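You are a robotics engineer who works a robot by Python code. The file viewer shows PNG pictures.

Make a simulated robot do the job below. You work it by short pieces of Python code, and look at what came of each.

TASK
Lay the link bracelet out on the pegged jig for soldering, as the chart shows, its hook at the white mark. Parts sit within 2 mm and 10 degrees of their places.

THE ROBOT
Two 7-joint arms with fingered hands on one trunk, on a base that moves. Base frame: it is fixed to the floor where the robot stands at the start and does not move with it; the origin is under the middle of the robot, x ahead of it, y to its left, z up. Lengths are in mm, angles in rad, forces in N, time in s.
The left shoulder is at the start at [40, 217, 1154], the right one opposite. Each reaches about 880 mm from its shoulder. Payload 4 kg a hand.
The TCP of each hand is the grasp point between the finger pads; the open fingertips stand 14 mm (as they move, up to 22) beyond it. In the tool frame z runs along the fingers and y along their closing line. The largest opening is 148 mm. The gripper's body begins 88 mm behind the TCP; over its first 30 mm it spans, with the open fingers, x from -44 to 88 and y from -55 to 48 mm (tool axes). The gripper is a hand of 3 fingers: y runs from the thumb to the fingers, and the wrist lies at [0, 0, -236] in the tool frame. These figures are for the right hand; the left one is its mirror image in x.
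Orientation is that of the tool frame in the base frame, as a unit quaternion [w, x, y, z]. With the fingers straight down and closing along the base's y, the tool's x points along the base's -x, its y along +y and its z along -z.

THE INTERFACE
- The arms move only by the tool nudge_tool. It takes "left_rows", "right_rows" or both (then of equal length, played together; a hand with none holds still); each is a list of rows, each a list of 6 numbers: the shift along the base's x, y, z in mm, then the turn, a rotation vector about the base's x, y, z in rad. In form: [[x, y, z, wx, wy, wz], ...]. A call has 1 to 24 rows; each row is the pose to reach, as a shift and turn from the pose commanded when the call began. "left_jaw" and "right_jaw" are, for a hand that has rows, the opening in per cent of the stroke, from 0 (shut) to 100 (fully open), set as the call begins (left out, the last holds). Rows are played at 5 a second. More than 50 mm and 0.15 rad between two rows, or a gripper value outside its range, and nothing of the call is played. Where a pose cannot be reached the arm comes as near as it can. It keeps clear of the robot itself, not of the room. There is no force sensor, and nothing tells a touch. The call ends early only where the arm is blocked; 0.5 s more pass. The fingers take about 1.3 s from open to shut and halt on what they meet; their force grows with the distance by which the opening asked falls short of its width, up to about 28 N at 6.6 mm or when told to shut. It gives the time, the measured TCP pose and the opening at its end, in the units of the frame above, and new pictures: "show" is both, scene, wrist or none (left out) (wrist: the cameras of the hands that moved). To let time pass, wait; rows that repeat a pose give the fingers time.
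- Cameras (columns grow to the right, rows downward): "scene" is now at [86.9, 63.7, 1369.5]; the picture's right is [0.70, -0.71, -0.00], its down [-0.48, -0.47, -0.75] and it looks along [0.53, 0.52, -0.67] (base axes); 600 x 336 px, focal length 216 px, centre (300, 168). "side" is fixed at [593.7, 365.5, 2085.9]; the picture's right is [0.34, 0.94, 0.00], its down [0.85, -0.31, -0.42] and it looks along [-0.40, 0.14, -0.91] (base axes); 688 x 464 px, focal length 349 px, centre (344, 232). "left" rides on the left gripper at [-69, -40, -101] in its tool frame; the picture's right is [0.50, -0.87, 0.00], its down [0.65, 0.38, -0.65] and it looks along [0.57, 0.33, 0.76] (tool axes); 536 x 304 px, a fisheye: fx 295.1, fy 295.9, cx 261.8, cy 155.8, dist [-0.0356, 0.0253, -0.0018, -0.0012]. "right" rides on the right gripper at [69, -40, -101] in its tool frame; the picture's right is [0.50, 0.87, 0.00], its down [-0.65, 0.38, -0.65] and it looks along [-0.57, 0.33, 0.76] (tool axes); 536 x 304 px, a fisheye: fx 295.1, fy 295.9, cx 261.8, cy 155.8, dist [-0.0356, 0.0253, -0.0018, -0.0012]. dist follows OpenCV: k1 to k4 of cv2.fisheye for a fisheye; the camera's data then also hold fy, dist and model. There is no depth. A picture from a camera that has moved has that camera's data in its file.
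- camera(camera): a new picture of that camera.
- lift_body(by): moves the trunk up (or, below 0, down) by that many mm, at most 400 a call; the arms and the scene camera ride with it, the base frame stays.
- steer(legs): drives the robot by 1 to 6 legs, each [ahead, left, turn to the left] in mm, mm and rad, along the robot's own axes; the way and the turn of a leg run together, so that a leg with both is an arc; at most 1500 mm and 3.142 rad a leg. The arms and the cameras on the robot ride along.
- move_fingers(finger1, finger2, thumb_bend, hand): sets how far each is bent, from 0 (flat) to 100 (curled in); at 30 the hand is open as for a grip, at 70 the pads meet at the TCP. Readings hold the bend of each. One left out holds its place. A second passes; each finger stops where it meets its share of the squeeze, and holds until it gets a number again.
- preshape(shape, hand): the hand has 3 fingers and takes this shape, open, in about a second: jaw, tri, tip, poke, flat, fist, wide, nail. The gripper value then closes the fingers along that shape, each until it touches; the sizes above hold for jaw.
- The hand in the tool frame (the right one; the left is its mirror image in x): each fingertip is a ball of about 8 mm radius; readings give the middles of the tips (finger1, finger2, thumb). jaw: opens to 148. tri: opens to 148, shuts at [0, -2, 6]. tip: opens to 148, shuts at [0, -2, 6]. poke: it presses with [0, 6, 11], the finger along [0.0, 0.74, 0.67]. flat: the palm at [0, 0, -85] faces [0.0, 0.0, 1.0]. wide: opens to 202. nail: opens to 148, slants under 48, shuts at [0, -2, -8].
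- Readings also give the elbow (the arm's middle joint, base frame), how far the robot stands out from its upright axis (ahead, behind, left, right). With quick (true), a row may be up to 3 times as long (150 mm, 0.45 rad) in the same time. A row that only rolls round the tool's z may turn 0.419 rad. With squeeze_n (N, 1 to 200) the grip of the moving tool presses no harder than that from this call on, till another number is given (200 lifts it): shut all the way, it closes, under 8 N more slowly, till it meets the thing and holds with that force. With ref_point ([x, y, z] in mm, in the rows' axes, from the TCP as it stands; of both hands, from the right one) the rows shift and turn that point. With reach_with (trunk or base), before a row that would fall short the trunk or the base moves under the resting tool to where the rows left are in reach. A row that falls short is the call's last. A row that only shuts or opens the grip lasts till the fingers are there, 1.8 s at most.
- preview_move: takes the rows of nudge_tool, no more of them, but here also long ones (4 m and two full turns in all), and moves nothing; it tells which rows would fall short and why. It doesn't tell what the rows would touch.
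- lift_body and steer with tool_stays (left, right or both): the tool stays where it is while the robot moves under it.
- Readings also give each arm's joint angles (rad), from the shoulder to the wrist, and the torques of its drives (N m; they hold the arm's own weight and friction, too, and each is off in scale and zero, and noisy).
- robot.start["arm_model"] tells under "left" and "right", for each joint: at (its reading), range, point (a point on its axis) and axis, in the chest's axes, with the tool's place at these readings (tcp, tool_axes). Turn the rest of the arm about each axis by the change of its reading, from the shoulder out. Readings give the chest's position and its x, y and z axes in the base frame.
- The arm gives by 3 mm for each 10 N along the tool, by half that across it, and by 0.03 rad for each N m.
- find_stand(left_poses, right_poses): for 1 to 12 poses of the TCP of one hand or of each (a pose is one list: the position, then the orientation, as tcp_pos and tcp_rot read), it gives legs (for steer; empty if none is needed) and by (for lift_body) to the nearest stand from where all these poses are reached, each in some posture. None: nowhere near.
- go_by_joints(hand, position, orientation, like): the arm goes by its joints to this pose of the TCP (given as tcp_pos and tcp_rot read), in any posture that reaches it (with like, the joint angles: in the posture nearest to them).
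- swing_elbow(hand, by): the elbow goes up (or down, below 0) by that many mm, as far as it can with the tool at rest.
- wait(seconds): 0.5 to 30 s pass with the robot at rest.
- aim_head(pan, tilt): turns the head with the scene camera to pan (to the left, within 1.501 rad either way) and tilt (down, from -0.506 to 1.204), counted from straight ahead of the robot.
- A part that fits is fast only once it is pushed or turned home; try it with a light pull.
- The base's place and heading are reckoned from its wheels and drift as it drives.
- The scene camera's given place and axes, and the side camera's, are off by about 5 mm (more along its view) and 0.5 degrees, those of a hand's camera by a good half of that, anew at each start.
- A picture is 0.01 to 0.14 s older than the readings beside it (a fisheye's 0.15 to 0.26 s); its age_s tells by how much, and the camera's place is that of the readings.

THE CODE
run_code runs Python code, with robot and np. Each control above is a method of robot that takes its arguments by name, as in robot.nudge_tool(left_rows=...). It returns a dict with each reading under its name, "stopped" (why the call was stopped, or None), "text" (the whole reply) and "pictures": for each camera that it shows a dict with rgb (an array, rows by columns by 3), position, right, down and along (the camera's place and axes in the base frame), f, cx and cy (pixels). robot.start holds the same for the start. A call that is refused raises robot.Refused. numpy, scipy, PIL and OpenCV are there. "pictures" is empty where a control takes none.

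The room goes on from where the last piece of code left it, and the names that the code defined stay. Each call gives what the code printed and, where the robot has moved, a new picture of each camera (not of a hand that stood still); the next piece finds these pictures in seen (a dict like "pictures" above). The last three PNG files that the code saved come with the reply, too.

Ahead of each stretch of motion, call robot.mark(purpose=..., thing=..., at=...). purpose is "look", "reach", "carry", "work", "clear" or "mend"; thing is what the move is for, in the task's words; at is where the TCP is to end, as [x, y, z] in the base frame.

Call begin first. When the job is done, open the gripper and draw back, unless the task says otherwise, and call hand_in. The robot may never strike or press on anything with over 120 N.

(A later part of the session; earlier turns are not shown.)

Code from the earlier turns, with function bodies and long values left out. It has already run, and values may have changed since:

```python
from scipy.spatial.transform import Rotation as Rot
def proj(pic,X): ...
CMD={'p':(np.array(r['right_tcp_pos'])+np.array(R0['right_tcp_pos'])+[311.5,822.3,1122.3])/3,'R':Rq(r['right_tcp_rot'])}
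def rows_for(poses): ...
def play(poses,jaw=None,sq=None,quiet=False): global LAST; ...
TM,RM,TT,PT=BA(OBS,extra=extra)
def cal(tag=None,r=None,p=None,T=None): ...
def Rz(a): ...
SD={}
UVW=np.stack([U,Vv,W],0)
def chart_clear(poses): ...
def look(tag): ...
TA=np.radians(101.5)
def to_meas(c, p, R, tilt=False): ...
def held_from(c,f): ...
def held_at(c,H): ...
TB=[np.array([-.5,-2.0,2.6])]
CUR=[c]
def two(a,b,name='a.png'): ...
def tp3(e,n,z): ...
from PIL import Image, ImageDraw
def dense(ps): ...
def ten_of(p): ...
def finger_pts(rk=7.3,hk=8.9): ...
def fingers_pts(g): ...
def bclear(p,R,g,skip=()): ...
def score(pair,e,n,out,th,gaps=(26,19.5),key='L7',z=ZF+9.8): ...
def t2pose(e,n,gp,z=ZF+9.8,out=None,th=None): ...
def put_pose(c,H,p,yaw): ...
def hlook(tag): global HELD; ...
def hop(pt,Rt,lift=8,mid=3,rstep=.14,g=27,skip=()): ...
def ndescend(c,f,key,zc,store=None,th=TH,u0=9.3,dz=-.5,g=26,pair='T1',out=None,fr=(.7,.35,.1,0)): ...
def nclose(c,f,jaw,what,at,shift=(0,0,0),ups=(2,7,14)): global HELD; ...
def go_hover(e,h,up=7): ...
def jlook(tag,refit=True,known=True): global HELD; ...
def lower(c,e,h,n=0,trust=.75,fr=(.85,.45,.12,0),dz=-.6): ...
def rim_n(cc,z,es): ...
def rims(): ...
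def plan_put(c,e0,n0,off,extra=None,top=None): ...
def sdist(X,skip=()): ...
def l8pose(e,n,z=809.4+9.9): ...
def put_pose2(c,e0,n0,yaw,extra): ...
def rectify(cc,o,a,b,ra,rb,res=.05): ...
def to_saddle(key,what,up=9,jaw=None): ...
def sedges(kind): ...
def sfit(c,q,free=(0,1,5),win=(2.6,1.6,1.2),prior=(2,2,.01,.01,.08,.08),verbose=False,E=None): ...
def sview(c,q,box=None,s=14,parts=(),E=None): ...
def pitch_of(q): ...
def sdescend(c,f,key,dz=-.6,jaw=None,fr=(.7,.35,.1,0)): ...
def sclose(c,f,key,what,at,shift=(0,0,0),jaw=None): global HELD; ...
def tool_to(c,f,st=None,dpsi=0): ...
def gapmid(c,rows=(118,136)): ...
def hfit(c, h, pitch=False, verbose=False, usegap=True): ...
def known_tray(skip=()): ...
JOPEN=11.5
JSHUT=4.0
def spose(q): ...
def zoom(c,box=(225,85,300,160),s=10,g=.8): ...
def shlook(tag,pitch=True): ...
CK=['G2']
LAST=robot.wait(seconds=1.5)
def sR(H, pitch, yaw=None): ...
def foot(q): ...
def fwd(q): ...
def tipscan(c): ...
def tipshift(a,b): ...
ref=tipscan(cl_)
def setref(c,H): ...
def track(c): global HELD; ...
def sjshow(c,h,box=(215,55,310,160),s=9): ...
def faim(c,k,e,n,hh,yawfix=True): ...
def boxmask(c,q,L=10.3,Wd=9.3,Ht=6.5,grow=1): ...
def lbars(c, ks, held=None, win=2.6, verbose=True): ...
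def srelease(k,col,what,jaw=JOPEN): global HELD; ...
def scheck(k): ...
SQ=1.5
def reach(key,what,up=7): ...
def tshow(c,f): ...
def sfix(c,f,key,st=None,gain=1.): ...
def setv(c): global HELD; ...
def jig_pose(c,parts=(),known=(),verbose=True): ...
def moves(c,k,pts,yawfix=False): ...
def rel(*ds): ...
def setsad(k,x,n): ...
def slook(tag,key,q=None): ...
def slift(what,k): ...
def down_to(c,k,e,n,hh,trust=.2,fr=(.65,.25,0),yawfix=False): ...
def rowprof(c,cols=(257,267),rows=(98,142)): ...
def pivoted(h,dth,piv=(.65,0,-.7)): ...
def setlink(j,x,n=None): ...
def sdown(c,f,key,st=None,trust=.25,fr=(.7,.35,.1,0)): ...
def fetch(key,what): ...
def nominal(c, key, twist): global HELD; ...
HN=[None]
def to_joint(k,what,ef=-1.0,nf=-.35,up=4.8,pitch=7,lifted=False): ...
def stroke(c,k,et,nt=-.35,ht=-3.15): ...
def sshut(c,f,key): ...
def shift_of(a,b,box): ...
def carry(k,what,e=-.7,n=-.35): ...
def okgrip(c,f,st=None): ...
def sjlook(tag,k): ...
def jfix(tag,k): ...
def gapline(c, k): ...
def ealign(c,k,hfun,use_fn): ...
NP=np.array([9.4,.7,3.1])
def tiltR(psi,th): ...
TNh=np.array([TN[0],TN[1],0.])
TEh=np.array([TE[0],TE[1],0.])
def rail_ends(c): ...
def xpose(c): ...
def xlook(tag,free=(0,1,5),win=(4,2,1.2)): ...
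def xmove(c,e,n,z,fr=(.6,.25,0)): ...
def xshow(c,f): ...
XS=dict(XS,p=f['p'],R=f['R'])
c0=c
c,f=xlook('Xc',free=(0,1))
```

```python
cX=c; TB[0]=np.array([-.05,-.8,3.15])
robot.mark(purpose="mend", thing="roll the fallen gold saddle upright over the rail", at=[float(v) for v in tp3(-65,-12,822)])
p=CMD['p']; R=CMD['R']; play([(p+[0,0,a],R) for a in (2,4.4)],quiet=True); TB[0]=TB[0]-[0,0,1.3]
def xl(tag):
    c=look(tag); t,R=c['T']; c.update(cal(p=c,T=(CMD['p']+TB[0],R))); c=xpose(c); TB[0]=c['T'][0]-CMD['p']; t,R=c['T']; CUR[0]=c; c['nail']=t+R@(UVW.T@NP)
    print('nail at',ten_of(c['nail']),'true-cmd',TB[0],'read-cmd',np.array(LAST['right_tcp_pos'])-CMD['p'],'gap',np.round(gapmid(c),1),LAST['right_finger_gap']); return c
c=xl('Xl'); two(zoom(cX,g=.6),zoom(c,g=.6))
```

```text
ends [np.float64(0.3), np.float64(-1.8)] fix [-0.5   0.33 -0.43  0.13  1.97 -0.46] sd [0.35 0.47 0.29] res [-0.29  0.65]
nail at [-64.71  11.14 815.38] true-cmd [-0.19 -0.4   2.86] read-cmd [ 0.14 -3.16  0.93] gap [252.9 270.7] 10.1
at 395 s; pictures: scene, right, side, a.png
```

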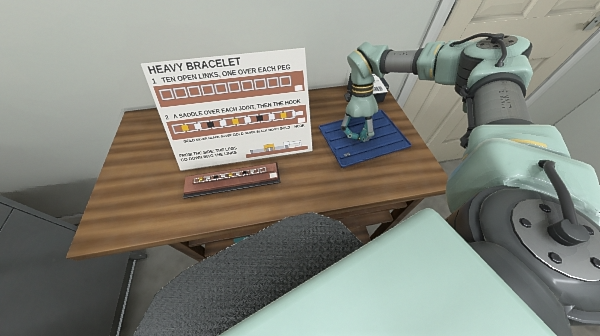

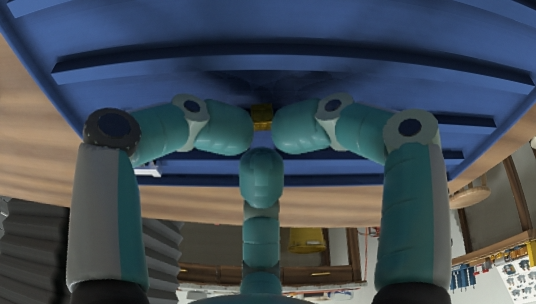

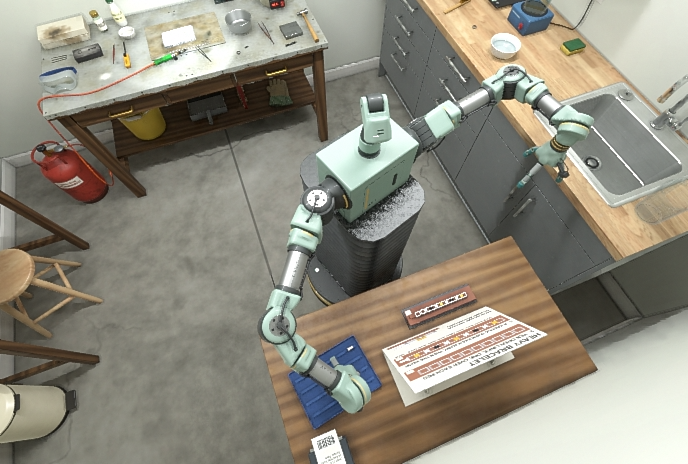

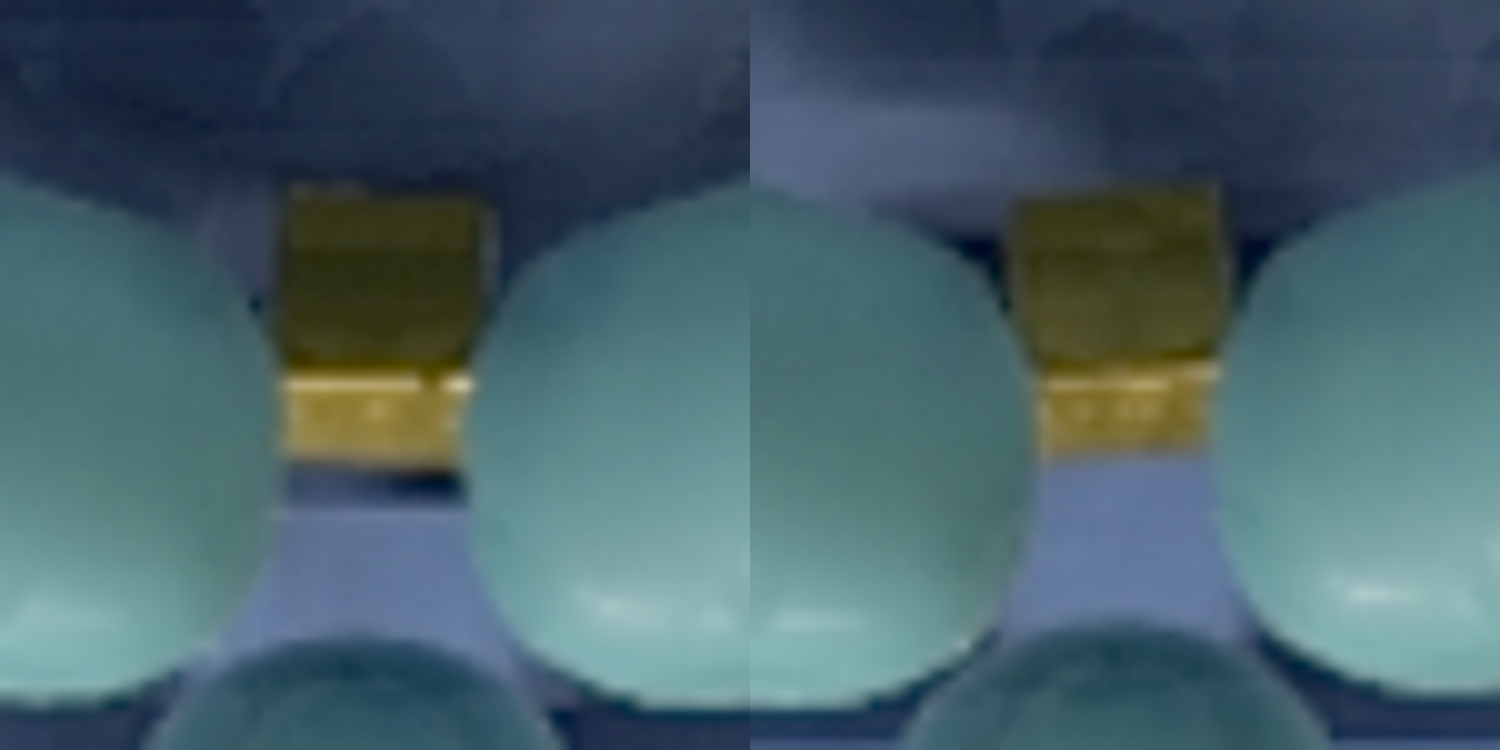

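```python
c1=c; p=CMD['p']; R=CMD['R']
play([(p-TNh*a+[0,0,z],R) for a,z in ((2,0),(4.5,0),(7,.1),(9.3,.2))],quiet=True)
c=xl('Xs'); two(zoom(c1,g=.6),zoom(c,g=.6))
```

```text
(pictures until still: 6 )
ends [np.float64(-0.4), np.float64(-1.6)] fix [-0.54  0.98 -0.41 -1.42  1.13  0.87] sd [0.25 0.41 0.27] res [-0.07  0.15]
nail at [-63.64   0.56 816.29] true-cmd [-1.63  0.43  3.59] read-cmd [-0.72 -1.12  2.83] gap [252.9 270.7] 10.1
at 397 s; pictures: scene, right, side, a.png
```

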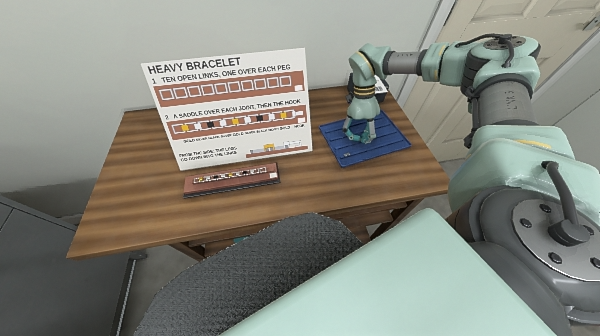

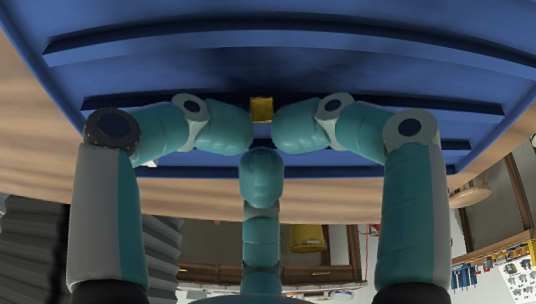

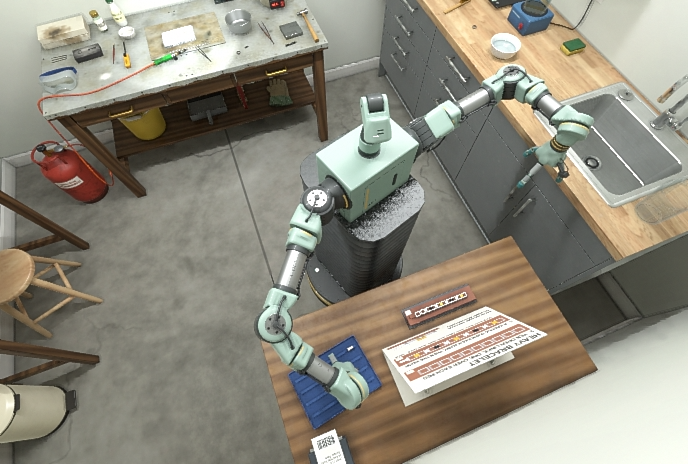

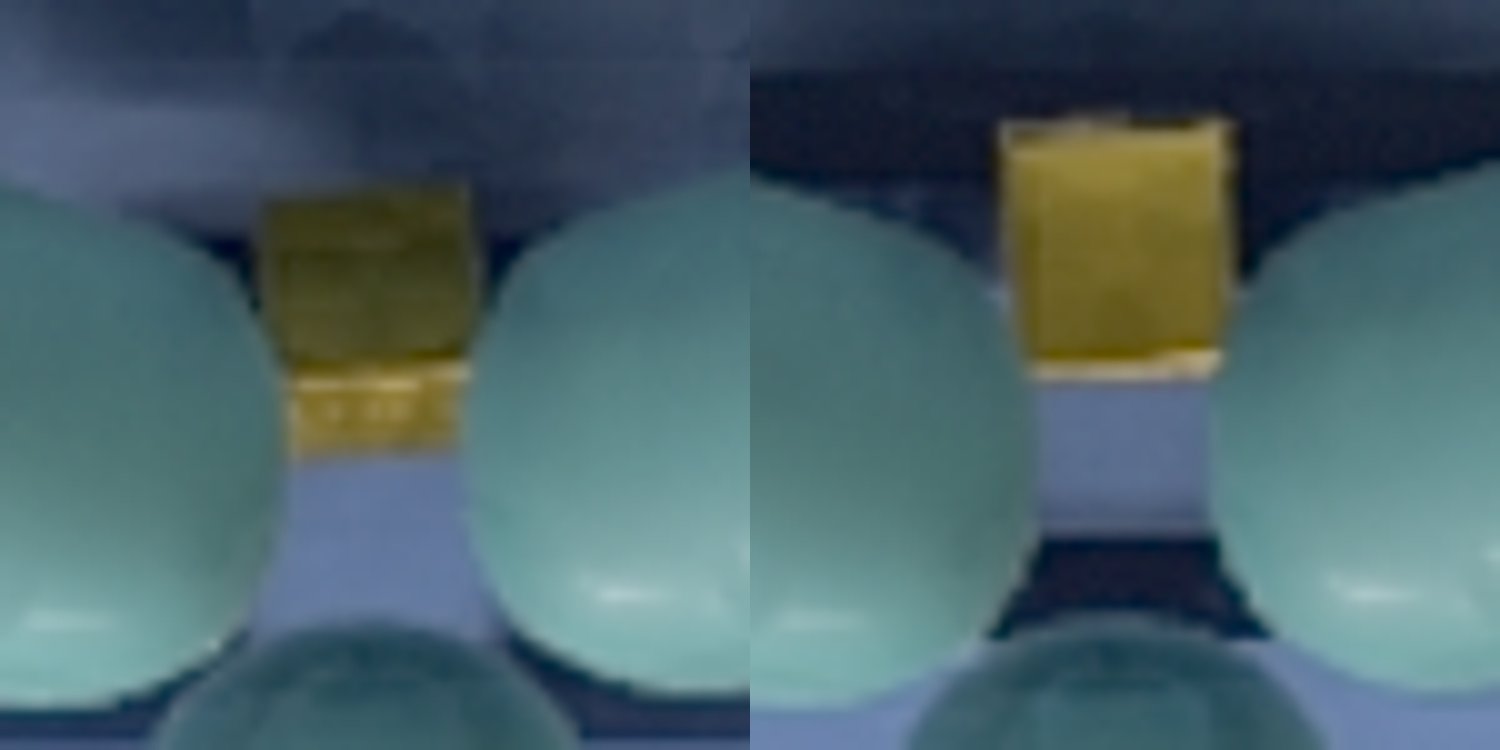

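```python
c1=c; p=CMD['p']; R=CMD['R']
play([(p-TNh*a+[0,0,z],R) for a,z in ((2,0),(4,0),(6,0),(8,0))],quiet=True)
c=xl('Xs'); two(zoom(c1,g=.6),zoom(c,g=.6))
```

```text
ends [np.float64(-1.2), np.float64(-0.7)] fix [-0.18  1.16  0.05 -1.23 -0.34  1.1 ] sd [0.24 0.4  0.26] res [ 0.09 -0.13]
nail at [-62.62  -5.12 815.74] true-cmd [0.44 1.87 3.03] read-cmd [ 0.34 -1.83  1.23] gap [252.9 270.1] 10.0
at 398 s; pictures: scene, right, side, a.png
```

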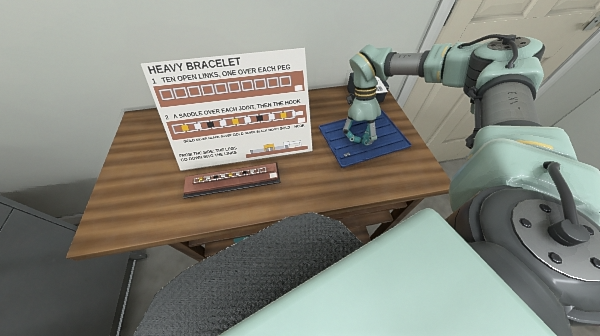

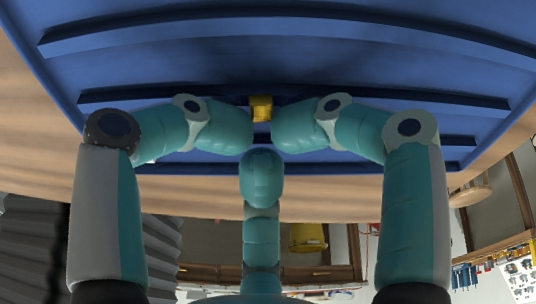

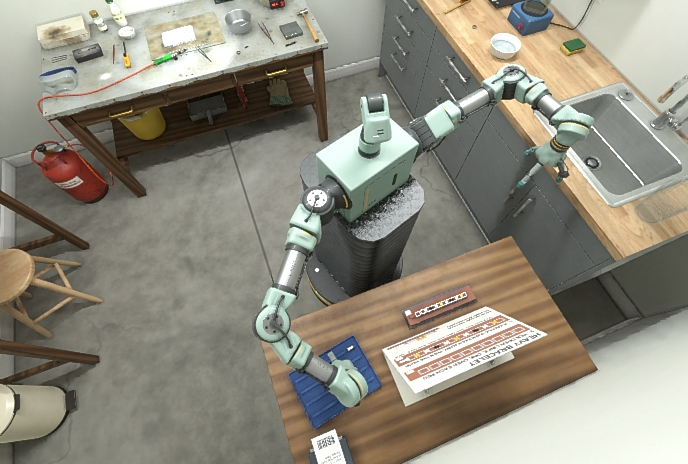

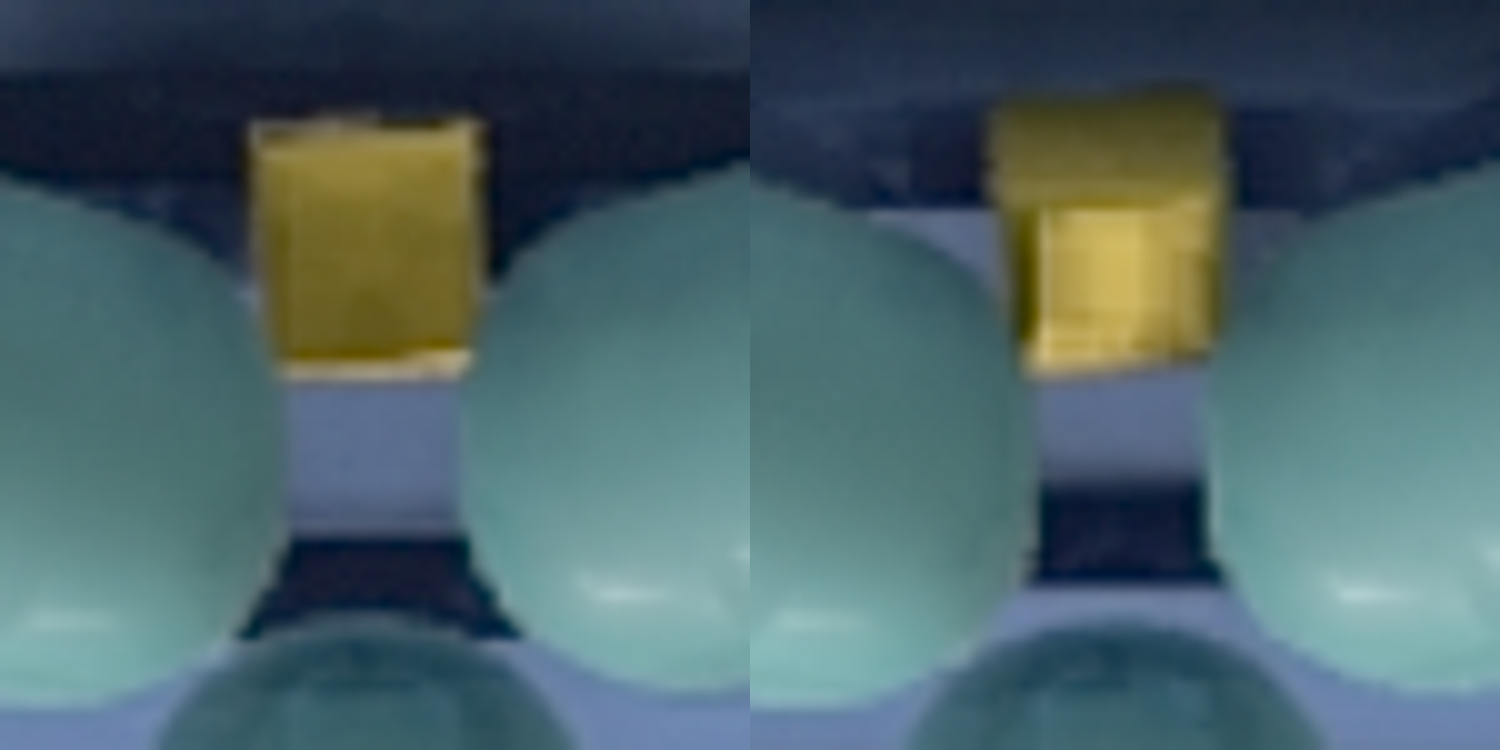

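```python
Rs=tiltR(TA,8); HN[0]=Rs.T@Rz(TA); vw=UVW.T@np.array([14.1,1.1,1.4])-TM; vw/=np.linalg.norm(vw)
HELD=dict(kind='saddle',col='gold',dim=np.array([10.3,9.3]),rms=0.,p=UVW.T@np.array([14.1,1.1,1.4]),R=Rot.from_rotvec(vw*np.radians(-3)).as_matrix()@HN[0]@Rot.from_rotvec([0,-np.radians(3),0]).as_matrix())
g=hfit(c,held_at(c,HELD),pitch=True,usegap=False,verbose=True); Hg=held_from(c,g); print(UVW@Hg['p'],np.degrees(Rot.from_matrix(HN[0].T@Hg['R']).as_rotvec()),g['rms'])
SD.pop('X1',None); CK[0]='none'
P0=CMD['p'].copy(); R0_=CMD['R'].copy(); s0=P0+R0_@HELD['p']; s1=tp3(-62,0,816+4.)-np.array([.3,-.6,3.4])
rv=Rot.from_matrix(Rs@R0_.T).as_rotvec(); N=13; ps=[(P0+[0,0,3],R0_),(P0+[0,0,6.5],R0_)]
for i in range(1,N+1):
    b=np.interp(i,[0,1,N-1,N],[0,.5/(N-1),1-.5/(N-1),1]); R=Rot.from_rotvec(rv*b).as_matrix()@R0_
    s=s0+[0,0,6.5]+(s1+[0,0,2.5]-s0-[0,0,6.5])*b+[0,0,1.5*np.sin(np.pi*b)]; ps.append((s-R@HELD['p'],R))
ps+=[(s1+[0,0,a]-Rs@HELD['p'],Rs) for a in (1,0)]
print('chart',chart_clear(dense(ps)),[min(v[1] for v in bclear(p+[0,0,3],R,10).values()) for p,R in ps]); pv=robot.preview_move(right_rows=rows_for(ps))['text']; print(pv[:60])
if 'every row is in reach' in pv:
    robot.mark(purpose="mend", thing="stand the gold saddle on the rail", at=[float(v) for v in ps[-1][0]])
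    c1=c; play(ps); TB[0]=np.array([.3,-.6,3.4]); c,g=shlook('Xr',pitch=True); two(zoom(c1,g=.6),sview(c,g,box=(225,85,300,160),s=10))
```

```text
edges {0: (7, -0.02), 1: (7, 0.05), 2: (7, 0.06), 3: (3, -0.64), 4: (3, 0.49)}
[13.83  1.    1.46] [ 1.66 -9.7   5.82] 0.39602246200584035
chart 61.6952206782551 [8.2, 11.7, 11.8, 11.9, 12.0, 12.1, 12.1, 12.1, 12.1, 12.1, 12.2, 12.3, 12.5, 12.4, 12.4, 11.0, 10.1]
every row is in reach
right fingertips at the last pose, as 
t 401.7 tcp [518.0, 370.3, 821.6] err [ 0.14 -0.66  1.65] rot err(mrad) [-2.  1.  1.] gap 10.1 stopped None
(pictures until still: 7 )
tray fix [ 0.75  0.13 -0.41 -0.04 -2.81  5.07] sd [0.38 1.98 0.11] edges 51 pts 0 rms 0.65
   edges {0: (7, -0.39), 1: (7, -0.1), 2: (6, 0.61), 3: (3, -0.78), 4: (3, 0.67)}
held at [-61.91   0.91 819.53] yaw -1.8 pitch -4.2 rms 0.52 uvw [14.21  1.31  1.39] true-cmd [ 1.05 -0.47  2.99] gap (np.float64(251.61999999999958), np.float64(269.79999999999853))
at 402 s; pictures: scene, right, side, a.png
```

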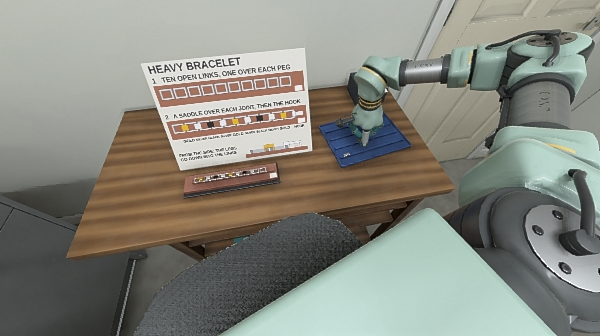

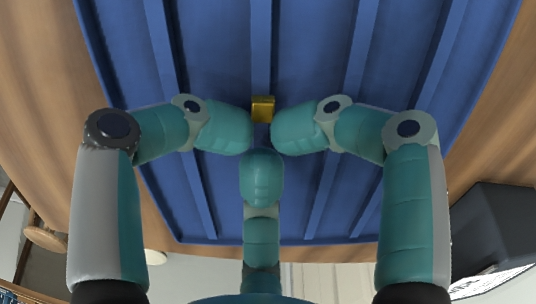

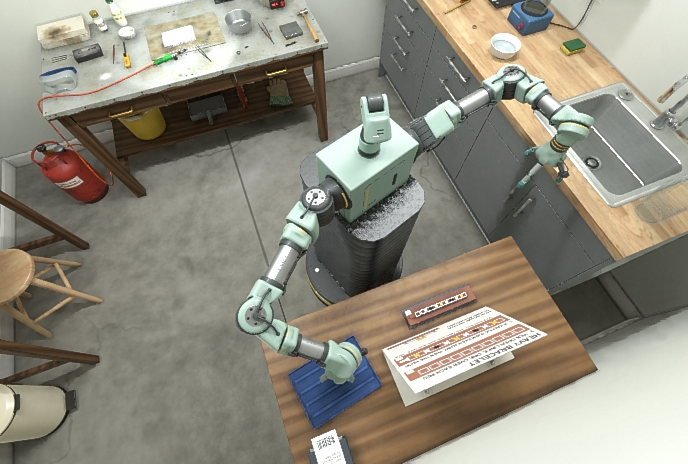

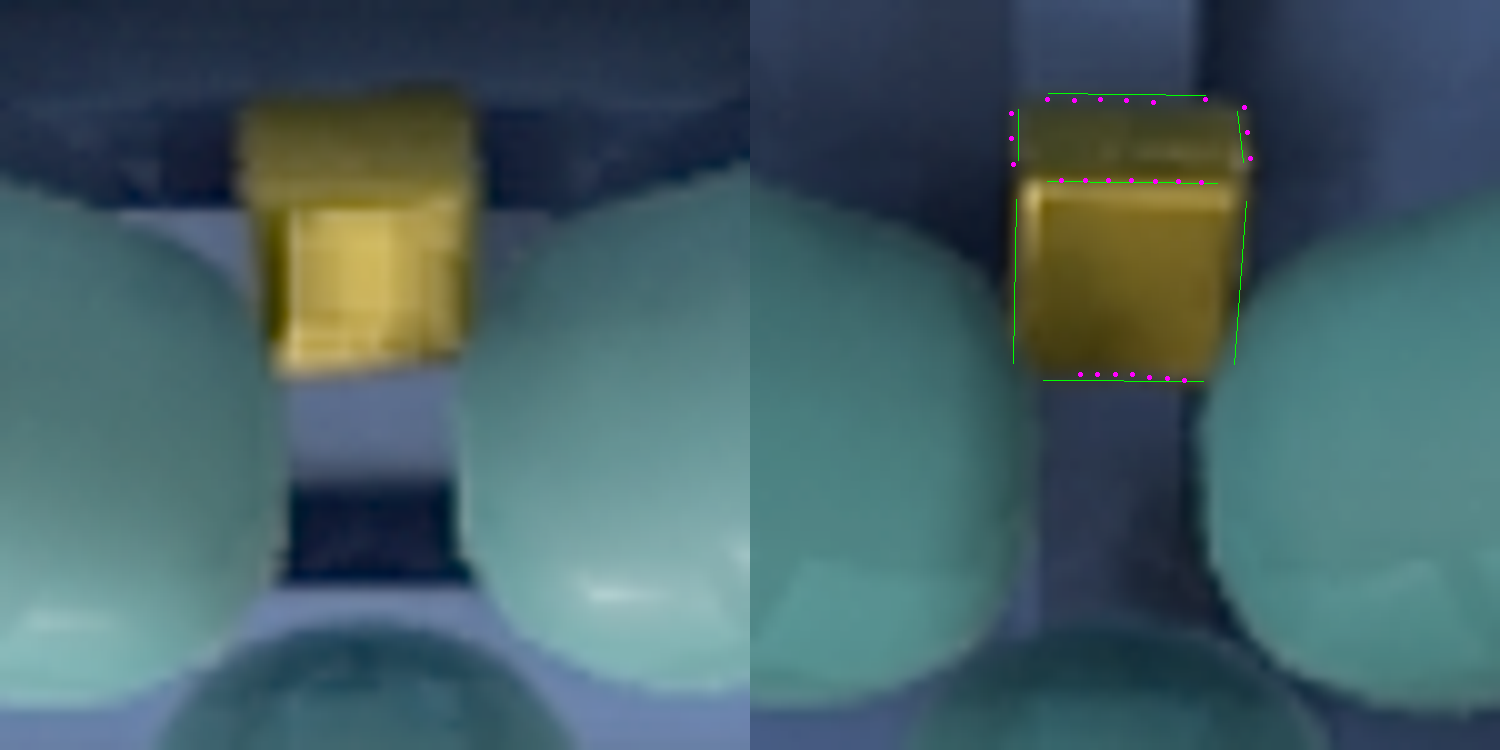

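```python
HELD=held_from(c,g); c1=c; p=CMD['p']; R=CMD['R']
play([(p-TNh*.7+[0,0,z],R) for z in (-1.6,-3.2,-4.1)],quiet=True); TB[0]=TB[0]+[0,0,.5]
c,g=shlook('Xr',pitch=True); two(zoom(c1,g=.6),sview(c,g,box=(225,85,300,160),s=10))
```

```text
(pictures until still: 4 )
tray fix [-0.93 -0.16  0.81 -1.58 -0.84  4.96] sd [0.38 1.98 0.11] edges 49 pts 0 rms 0.71
   edges {0: (7, -0.46), 1: (7, -0.14), 2: (7, 0.62), 3: (3, -0.18), 4: (1, 0.85)}
held at [-62.04  -0.84 816.74] yaw -7.5 pitch -3.7 rms 0.48 uvw [14.06  1.2   1.41] true-cmd [ 0.12 -0.63  4.3 ] gap (np.float64(251.91999999999956), np.float64(269.8999999999985))
at 403 s; pictures: scene, right, side, a.png
```

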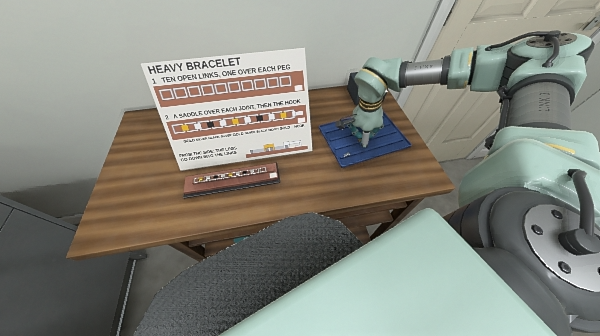

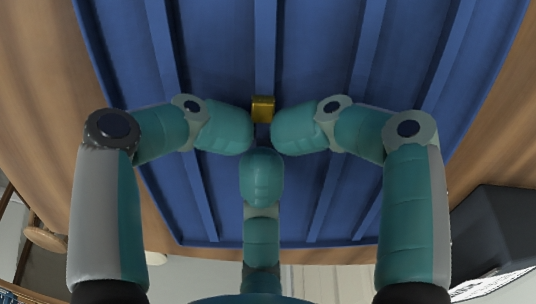

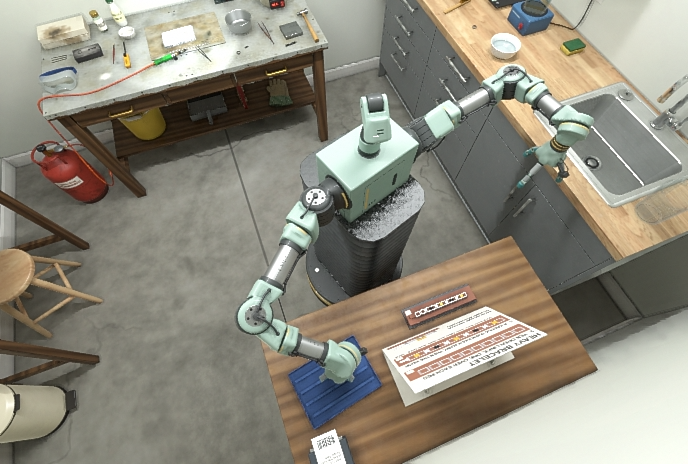

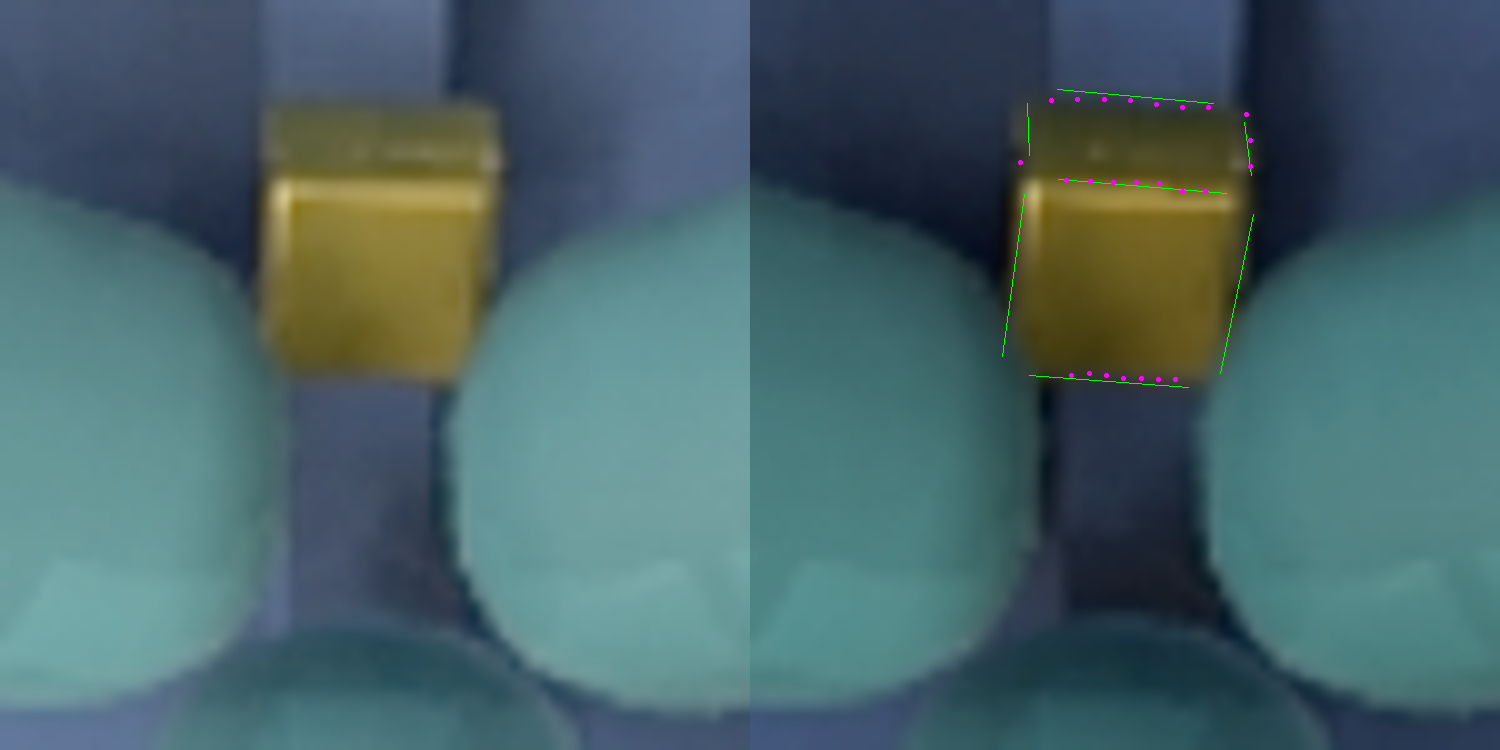

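```python
play([(CMD['p']+[0,0,-.5]+TNh*.3,CMD['R'])],quiet=True)
play([(CMD['p'],CMD['R'])],jaw=JOPEN,quiet=True); HELD=None; TB[0]=TB[0]-[0,0,.5]
SD['G1']=dict(kind='saddle',col='gold',dim=np.array([10.3,9.3]),p=tp3(-61.8,-.6,816.),R=Rz(TA-.04)); CK[0]='G1'
c,f=slook('G1h','G1'); tshow(c,f)
```

```text
saddle [-61.8   -0.63 816.  ] de -1.24 yaw -1.4 in tool [13.48  1.58  1.3 ] rms 0.4 41 true-cmd [-0.5   0.07  3.87] read-cmd [-1.37 -2.08  3.05]
at 404 s; pictures: scene, right, side, a.png
```

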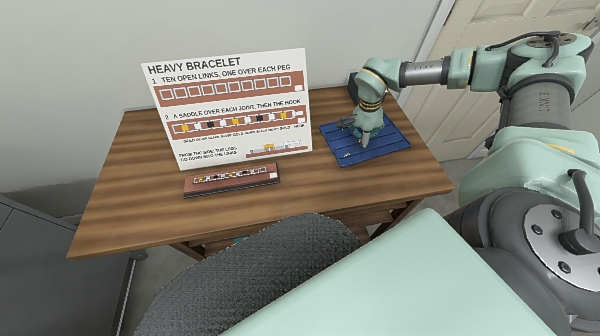

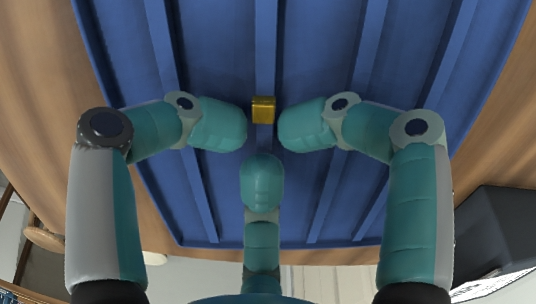

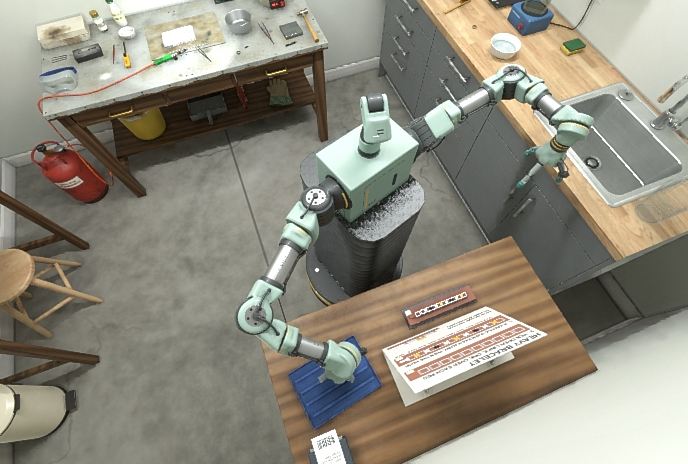

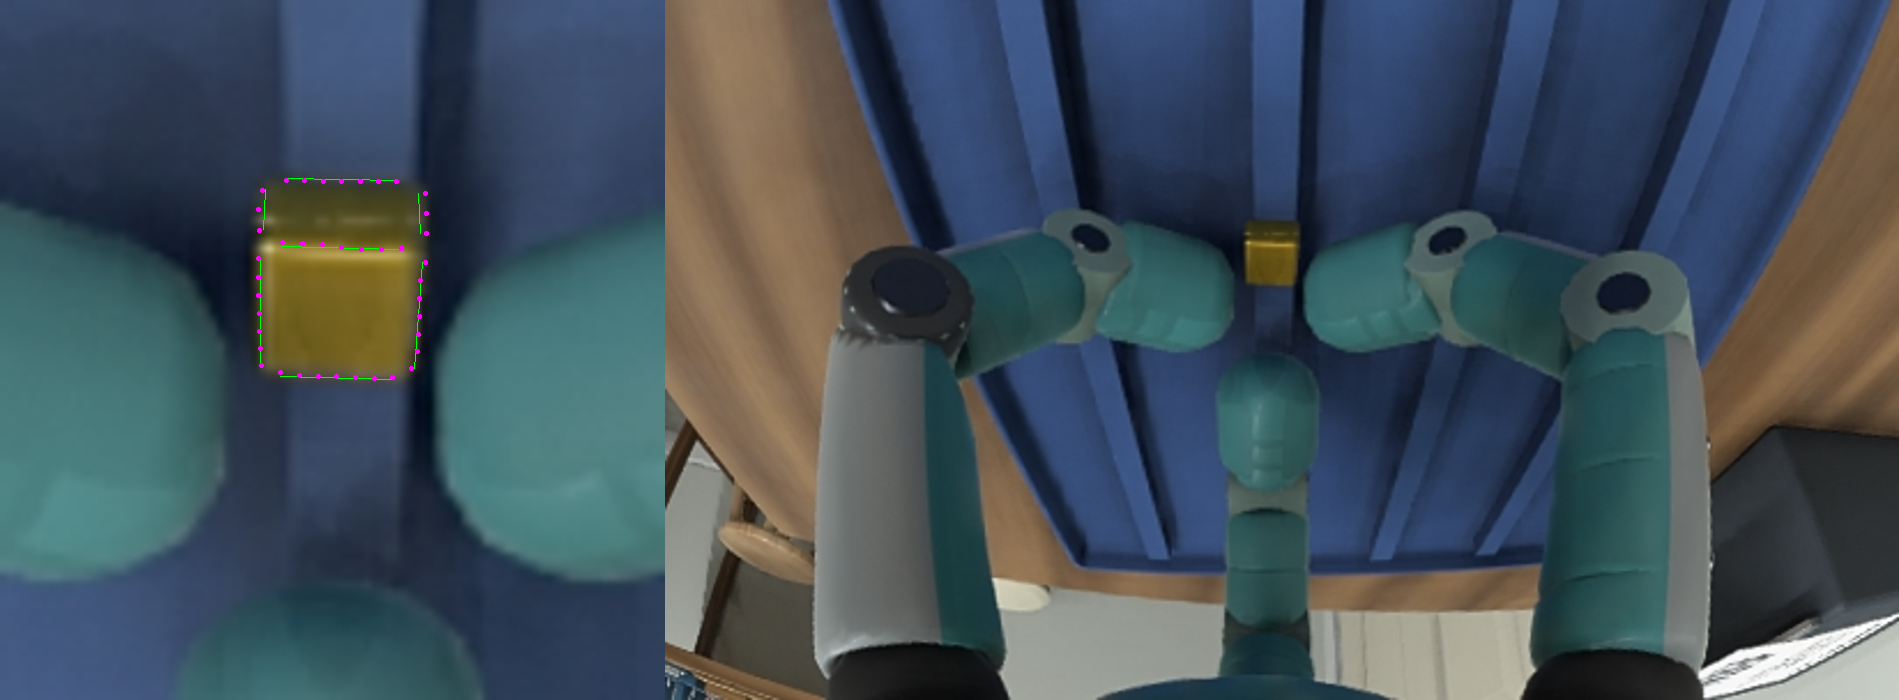

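```python
robot.mark(purpose="reach", thing="gold saddle", at=[float(v) for v in spose(f)[0]])
SD['G1']=dict(SD['G1'],p=f['p'],R=f['R'])
pg,Rg=tool_to(c,f,np.array([9.1,.8,1.8])); p,R=to_meas(c,pg,Rg); d=p-CMD['p']; print(d)
play([(CMD['p']+d*a,CMD['R']) for a in (.5,1)],quiet=True); c,f=slook('G1g','G1')
if okgrip(c,f): c,f=sshut(c,f,'G1'); setv(c)
else: tshow(c,f)
```

```text
[-0.08  4.48 -0.14]
(pictures until still: 7 )
saddle [-61.8   -0.75 816.  ] de -0.19 yaw -1.5 in tool [9.76 0.44 1.62] rms 0.4 39 true-cmd [-0.14 -0.55  3.79] read-cmd [ 1.51 -2.16  2.29]
t 405.9 tcp [518.9, 373.2, 817.4] err [ 1.51 -2.16  2.19] rot err(mrad) [-2.  1.  1.] gap 10.6 stopped None
(pictures until still: 4 )
tray fix [ 0.06  0.01 -0.02 -2.99 -1.85  3.91] sd [0.38 1.96 0.11] edges 46 pts 0 rms 0.64
   edges {0: (6, -0.17), 1: (7, -0.41), 2: (7, 0.23), 4: (3, 0.01)}
before [9.76 0.44 1.62] held uvw [8.65 0.18 1.75] yaw -7.5 rms 0.35 gap [251.  269.9] 10.6 vs first grip [[-1.03, 0.03], [0.52, 2.28]]
twist 4.3
uvw [8.65 0.61 1.75]
at 406 s; pictures: scene, right, side, a.png
```

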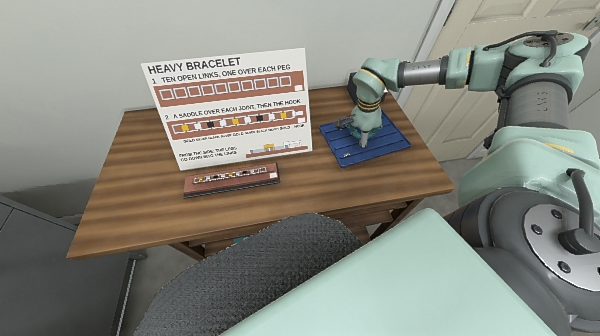

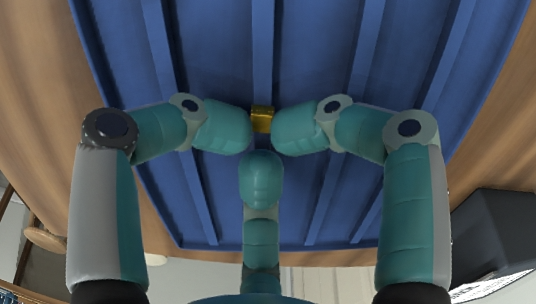

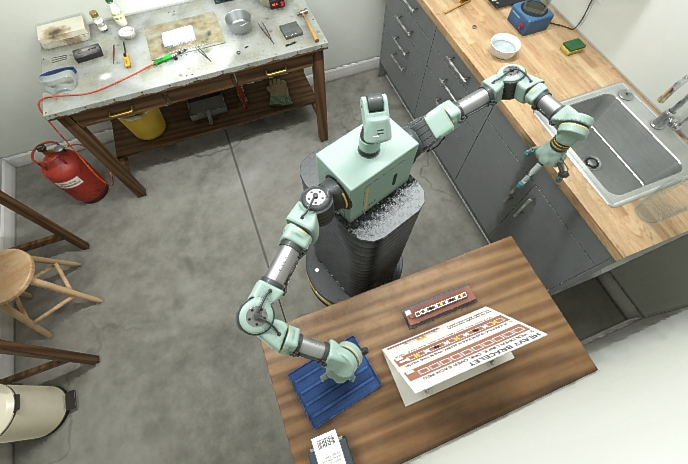

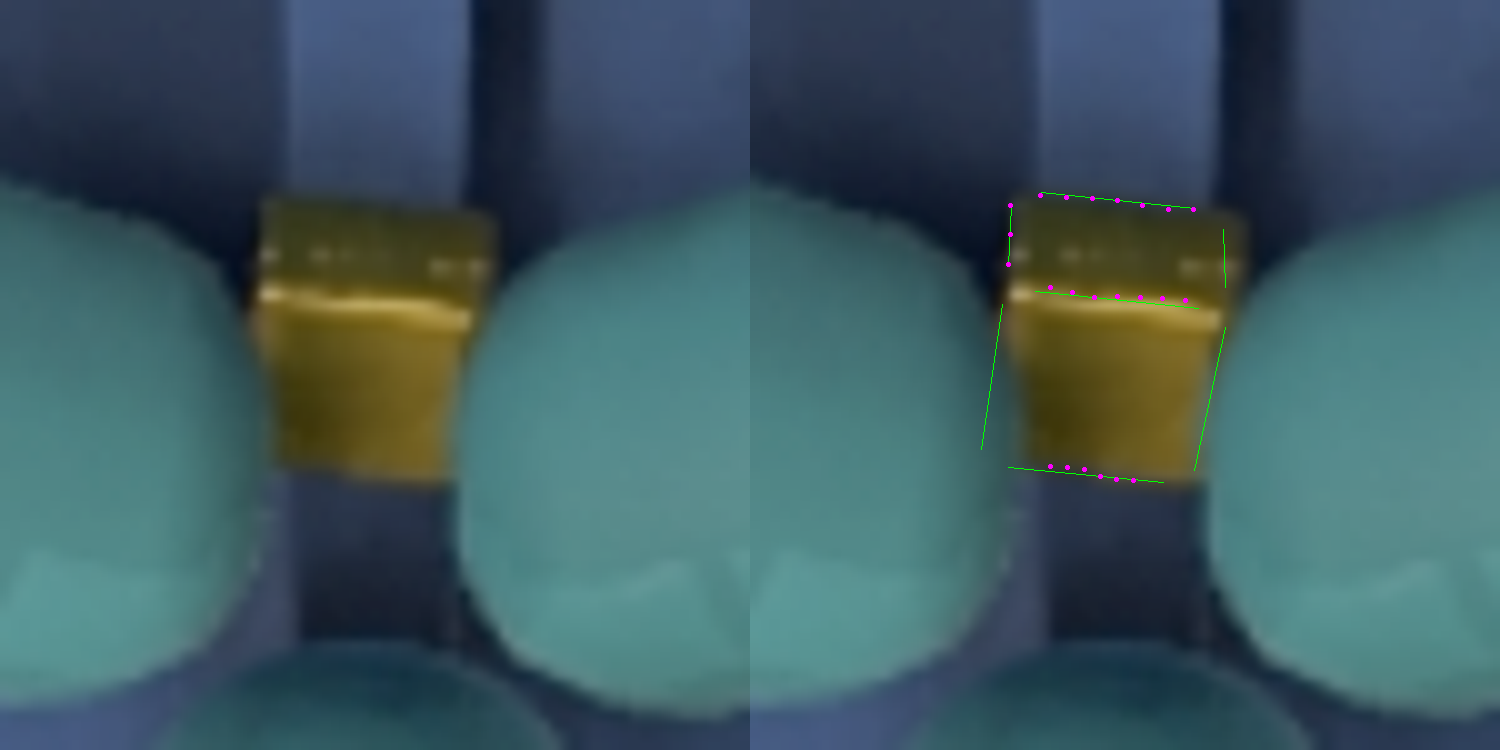

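```python
nominal(c,'G1',5.8); JD=np.array([-2.1,-3.5,1.0])
c,h=to_joint(0,'gold saddle to the first joint',ef=-.8,nf=-.2)
sjshow(c,h,box=(225,70,300,155),s=11)
```

```text
13 rows, chart clear 28 26 (455, 505, (0.05, 0.9))
t 409.0 tcp [435.4, 711.9, 841.6] err [-0.53 -1.22  2.1 ] rot err(mrad) [-4. -5. -5.] gap 10.6 stopped None
   tips moved [ 0.41 -0.64] [-0.21 -0.92] twist -0.7
   gap behind [-0.35  1.32]   links seen {0: 0.93, 1: 0.71, 2: 0.19} stored {0: 0.78, 1: 0.4, 2: 0.25} 38 true-cmd [-1.42 -3.01  1.89]
foot e,n,h [-0.14  1.05  5.44] yaw -3.9 pitch 6.9 roll -3.2 opening 10.6 t 409.0
at 409 s; pictures: scene, right, side, a.png
```

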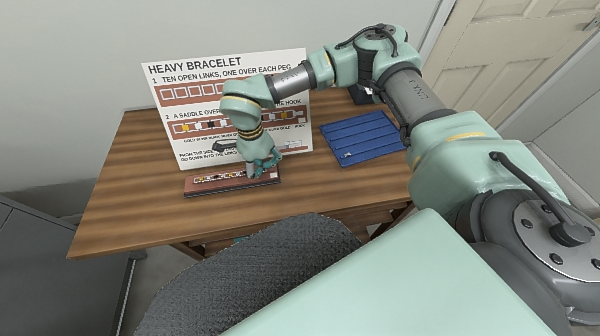

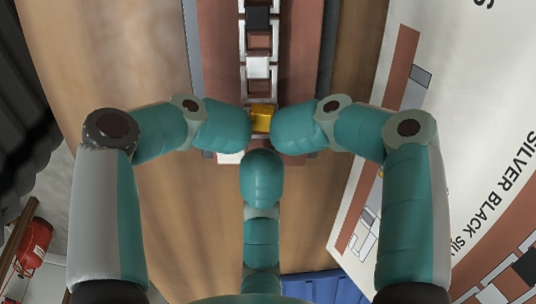

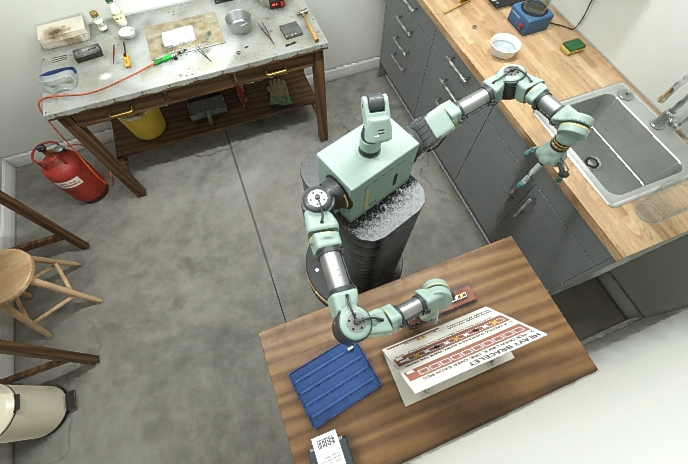

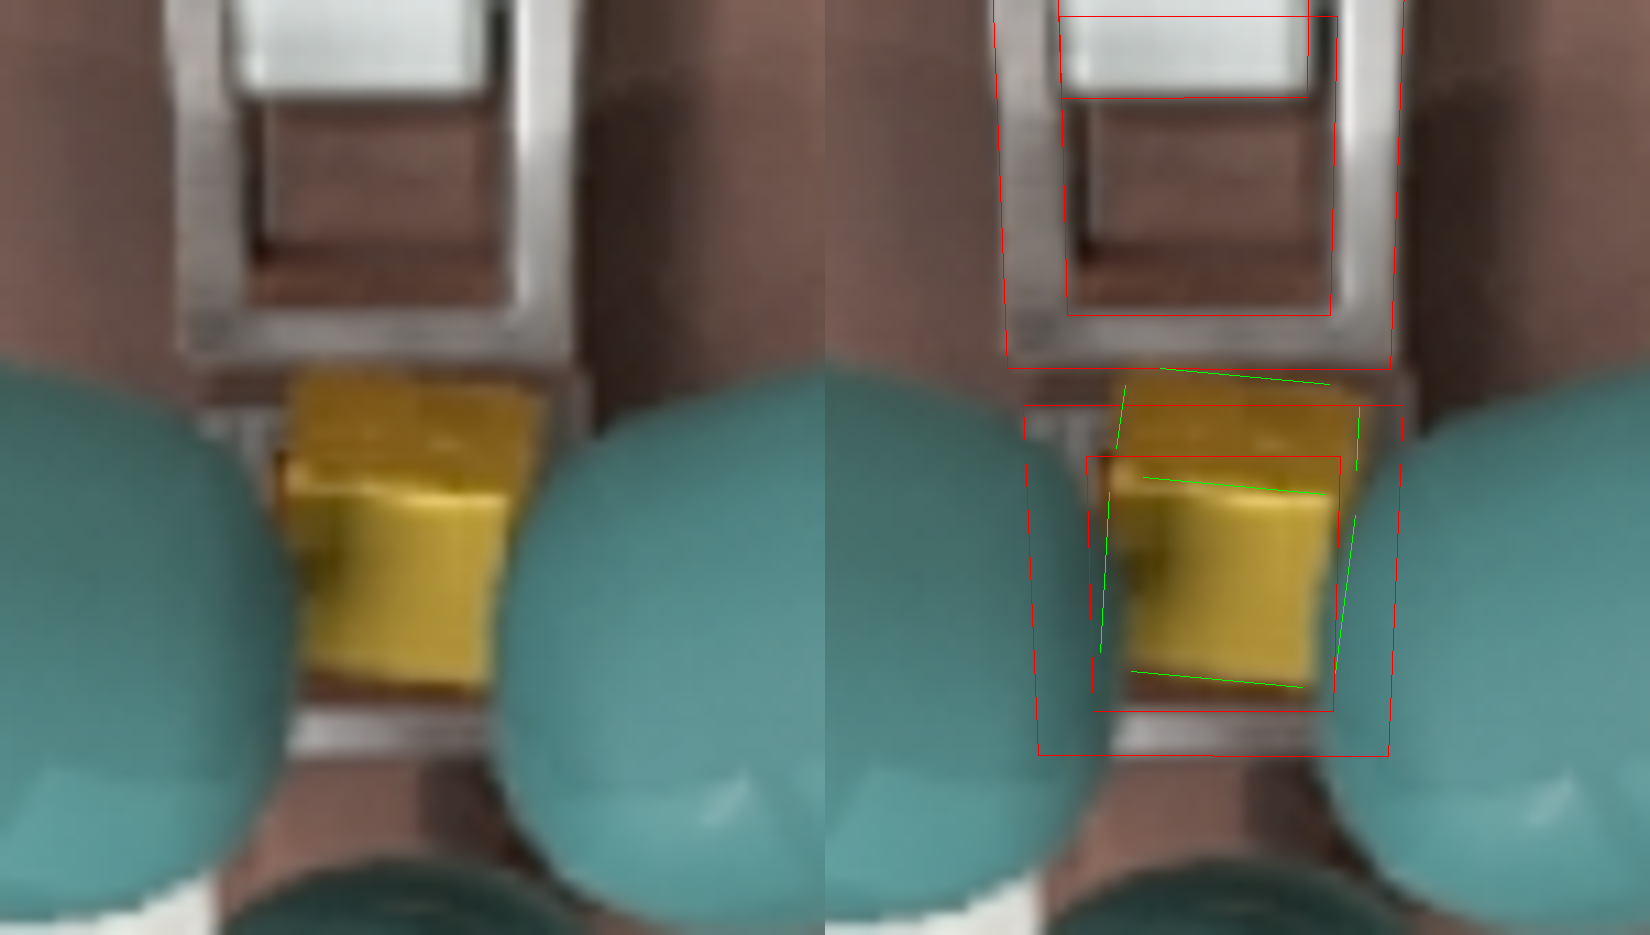

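```python
setlink(1,.65,-.27)
down_to(c,0,-.3,-.1,1.4,trust=.25,yawfix=True)
c,h=sjlook('near',0); sjshow(c,h,box=(225,70,300,155),s=11)
```

```text
step e,n,h [ 0.14  0.03 -3.37]
   tips moved [ 0.58 -0.63] [-0.1  -0.97] twist -0.9
   gap behind [-0.63  1.32]   links seen {0: 0.86, 1: 0.64, 2: 0.57} stored {0: 0.78, 1: 0.65, 2: 0.25} 26 true-cmd [-2.52 -2.4   0.76]
foot e,n,h [ 0.68 -0.64  0.9 ] yaw 0.2 pitch 6.7 roll -3.0 opening 10.6 t 410.2
at 410 s; pictures: scene, right, side, a.png
```

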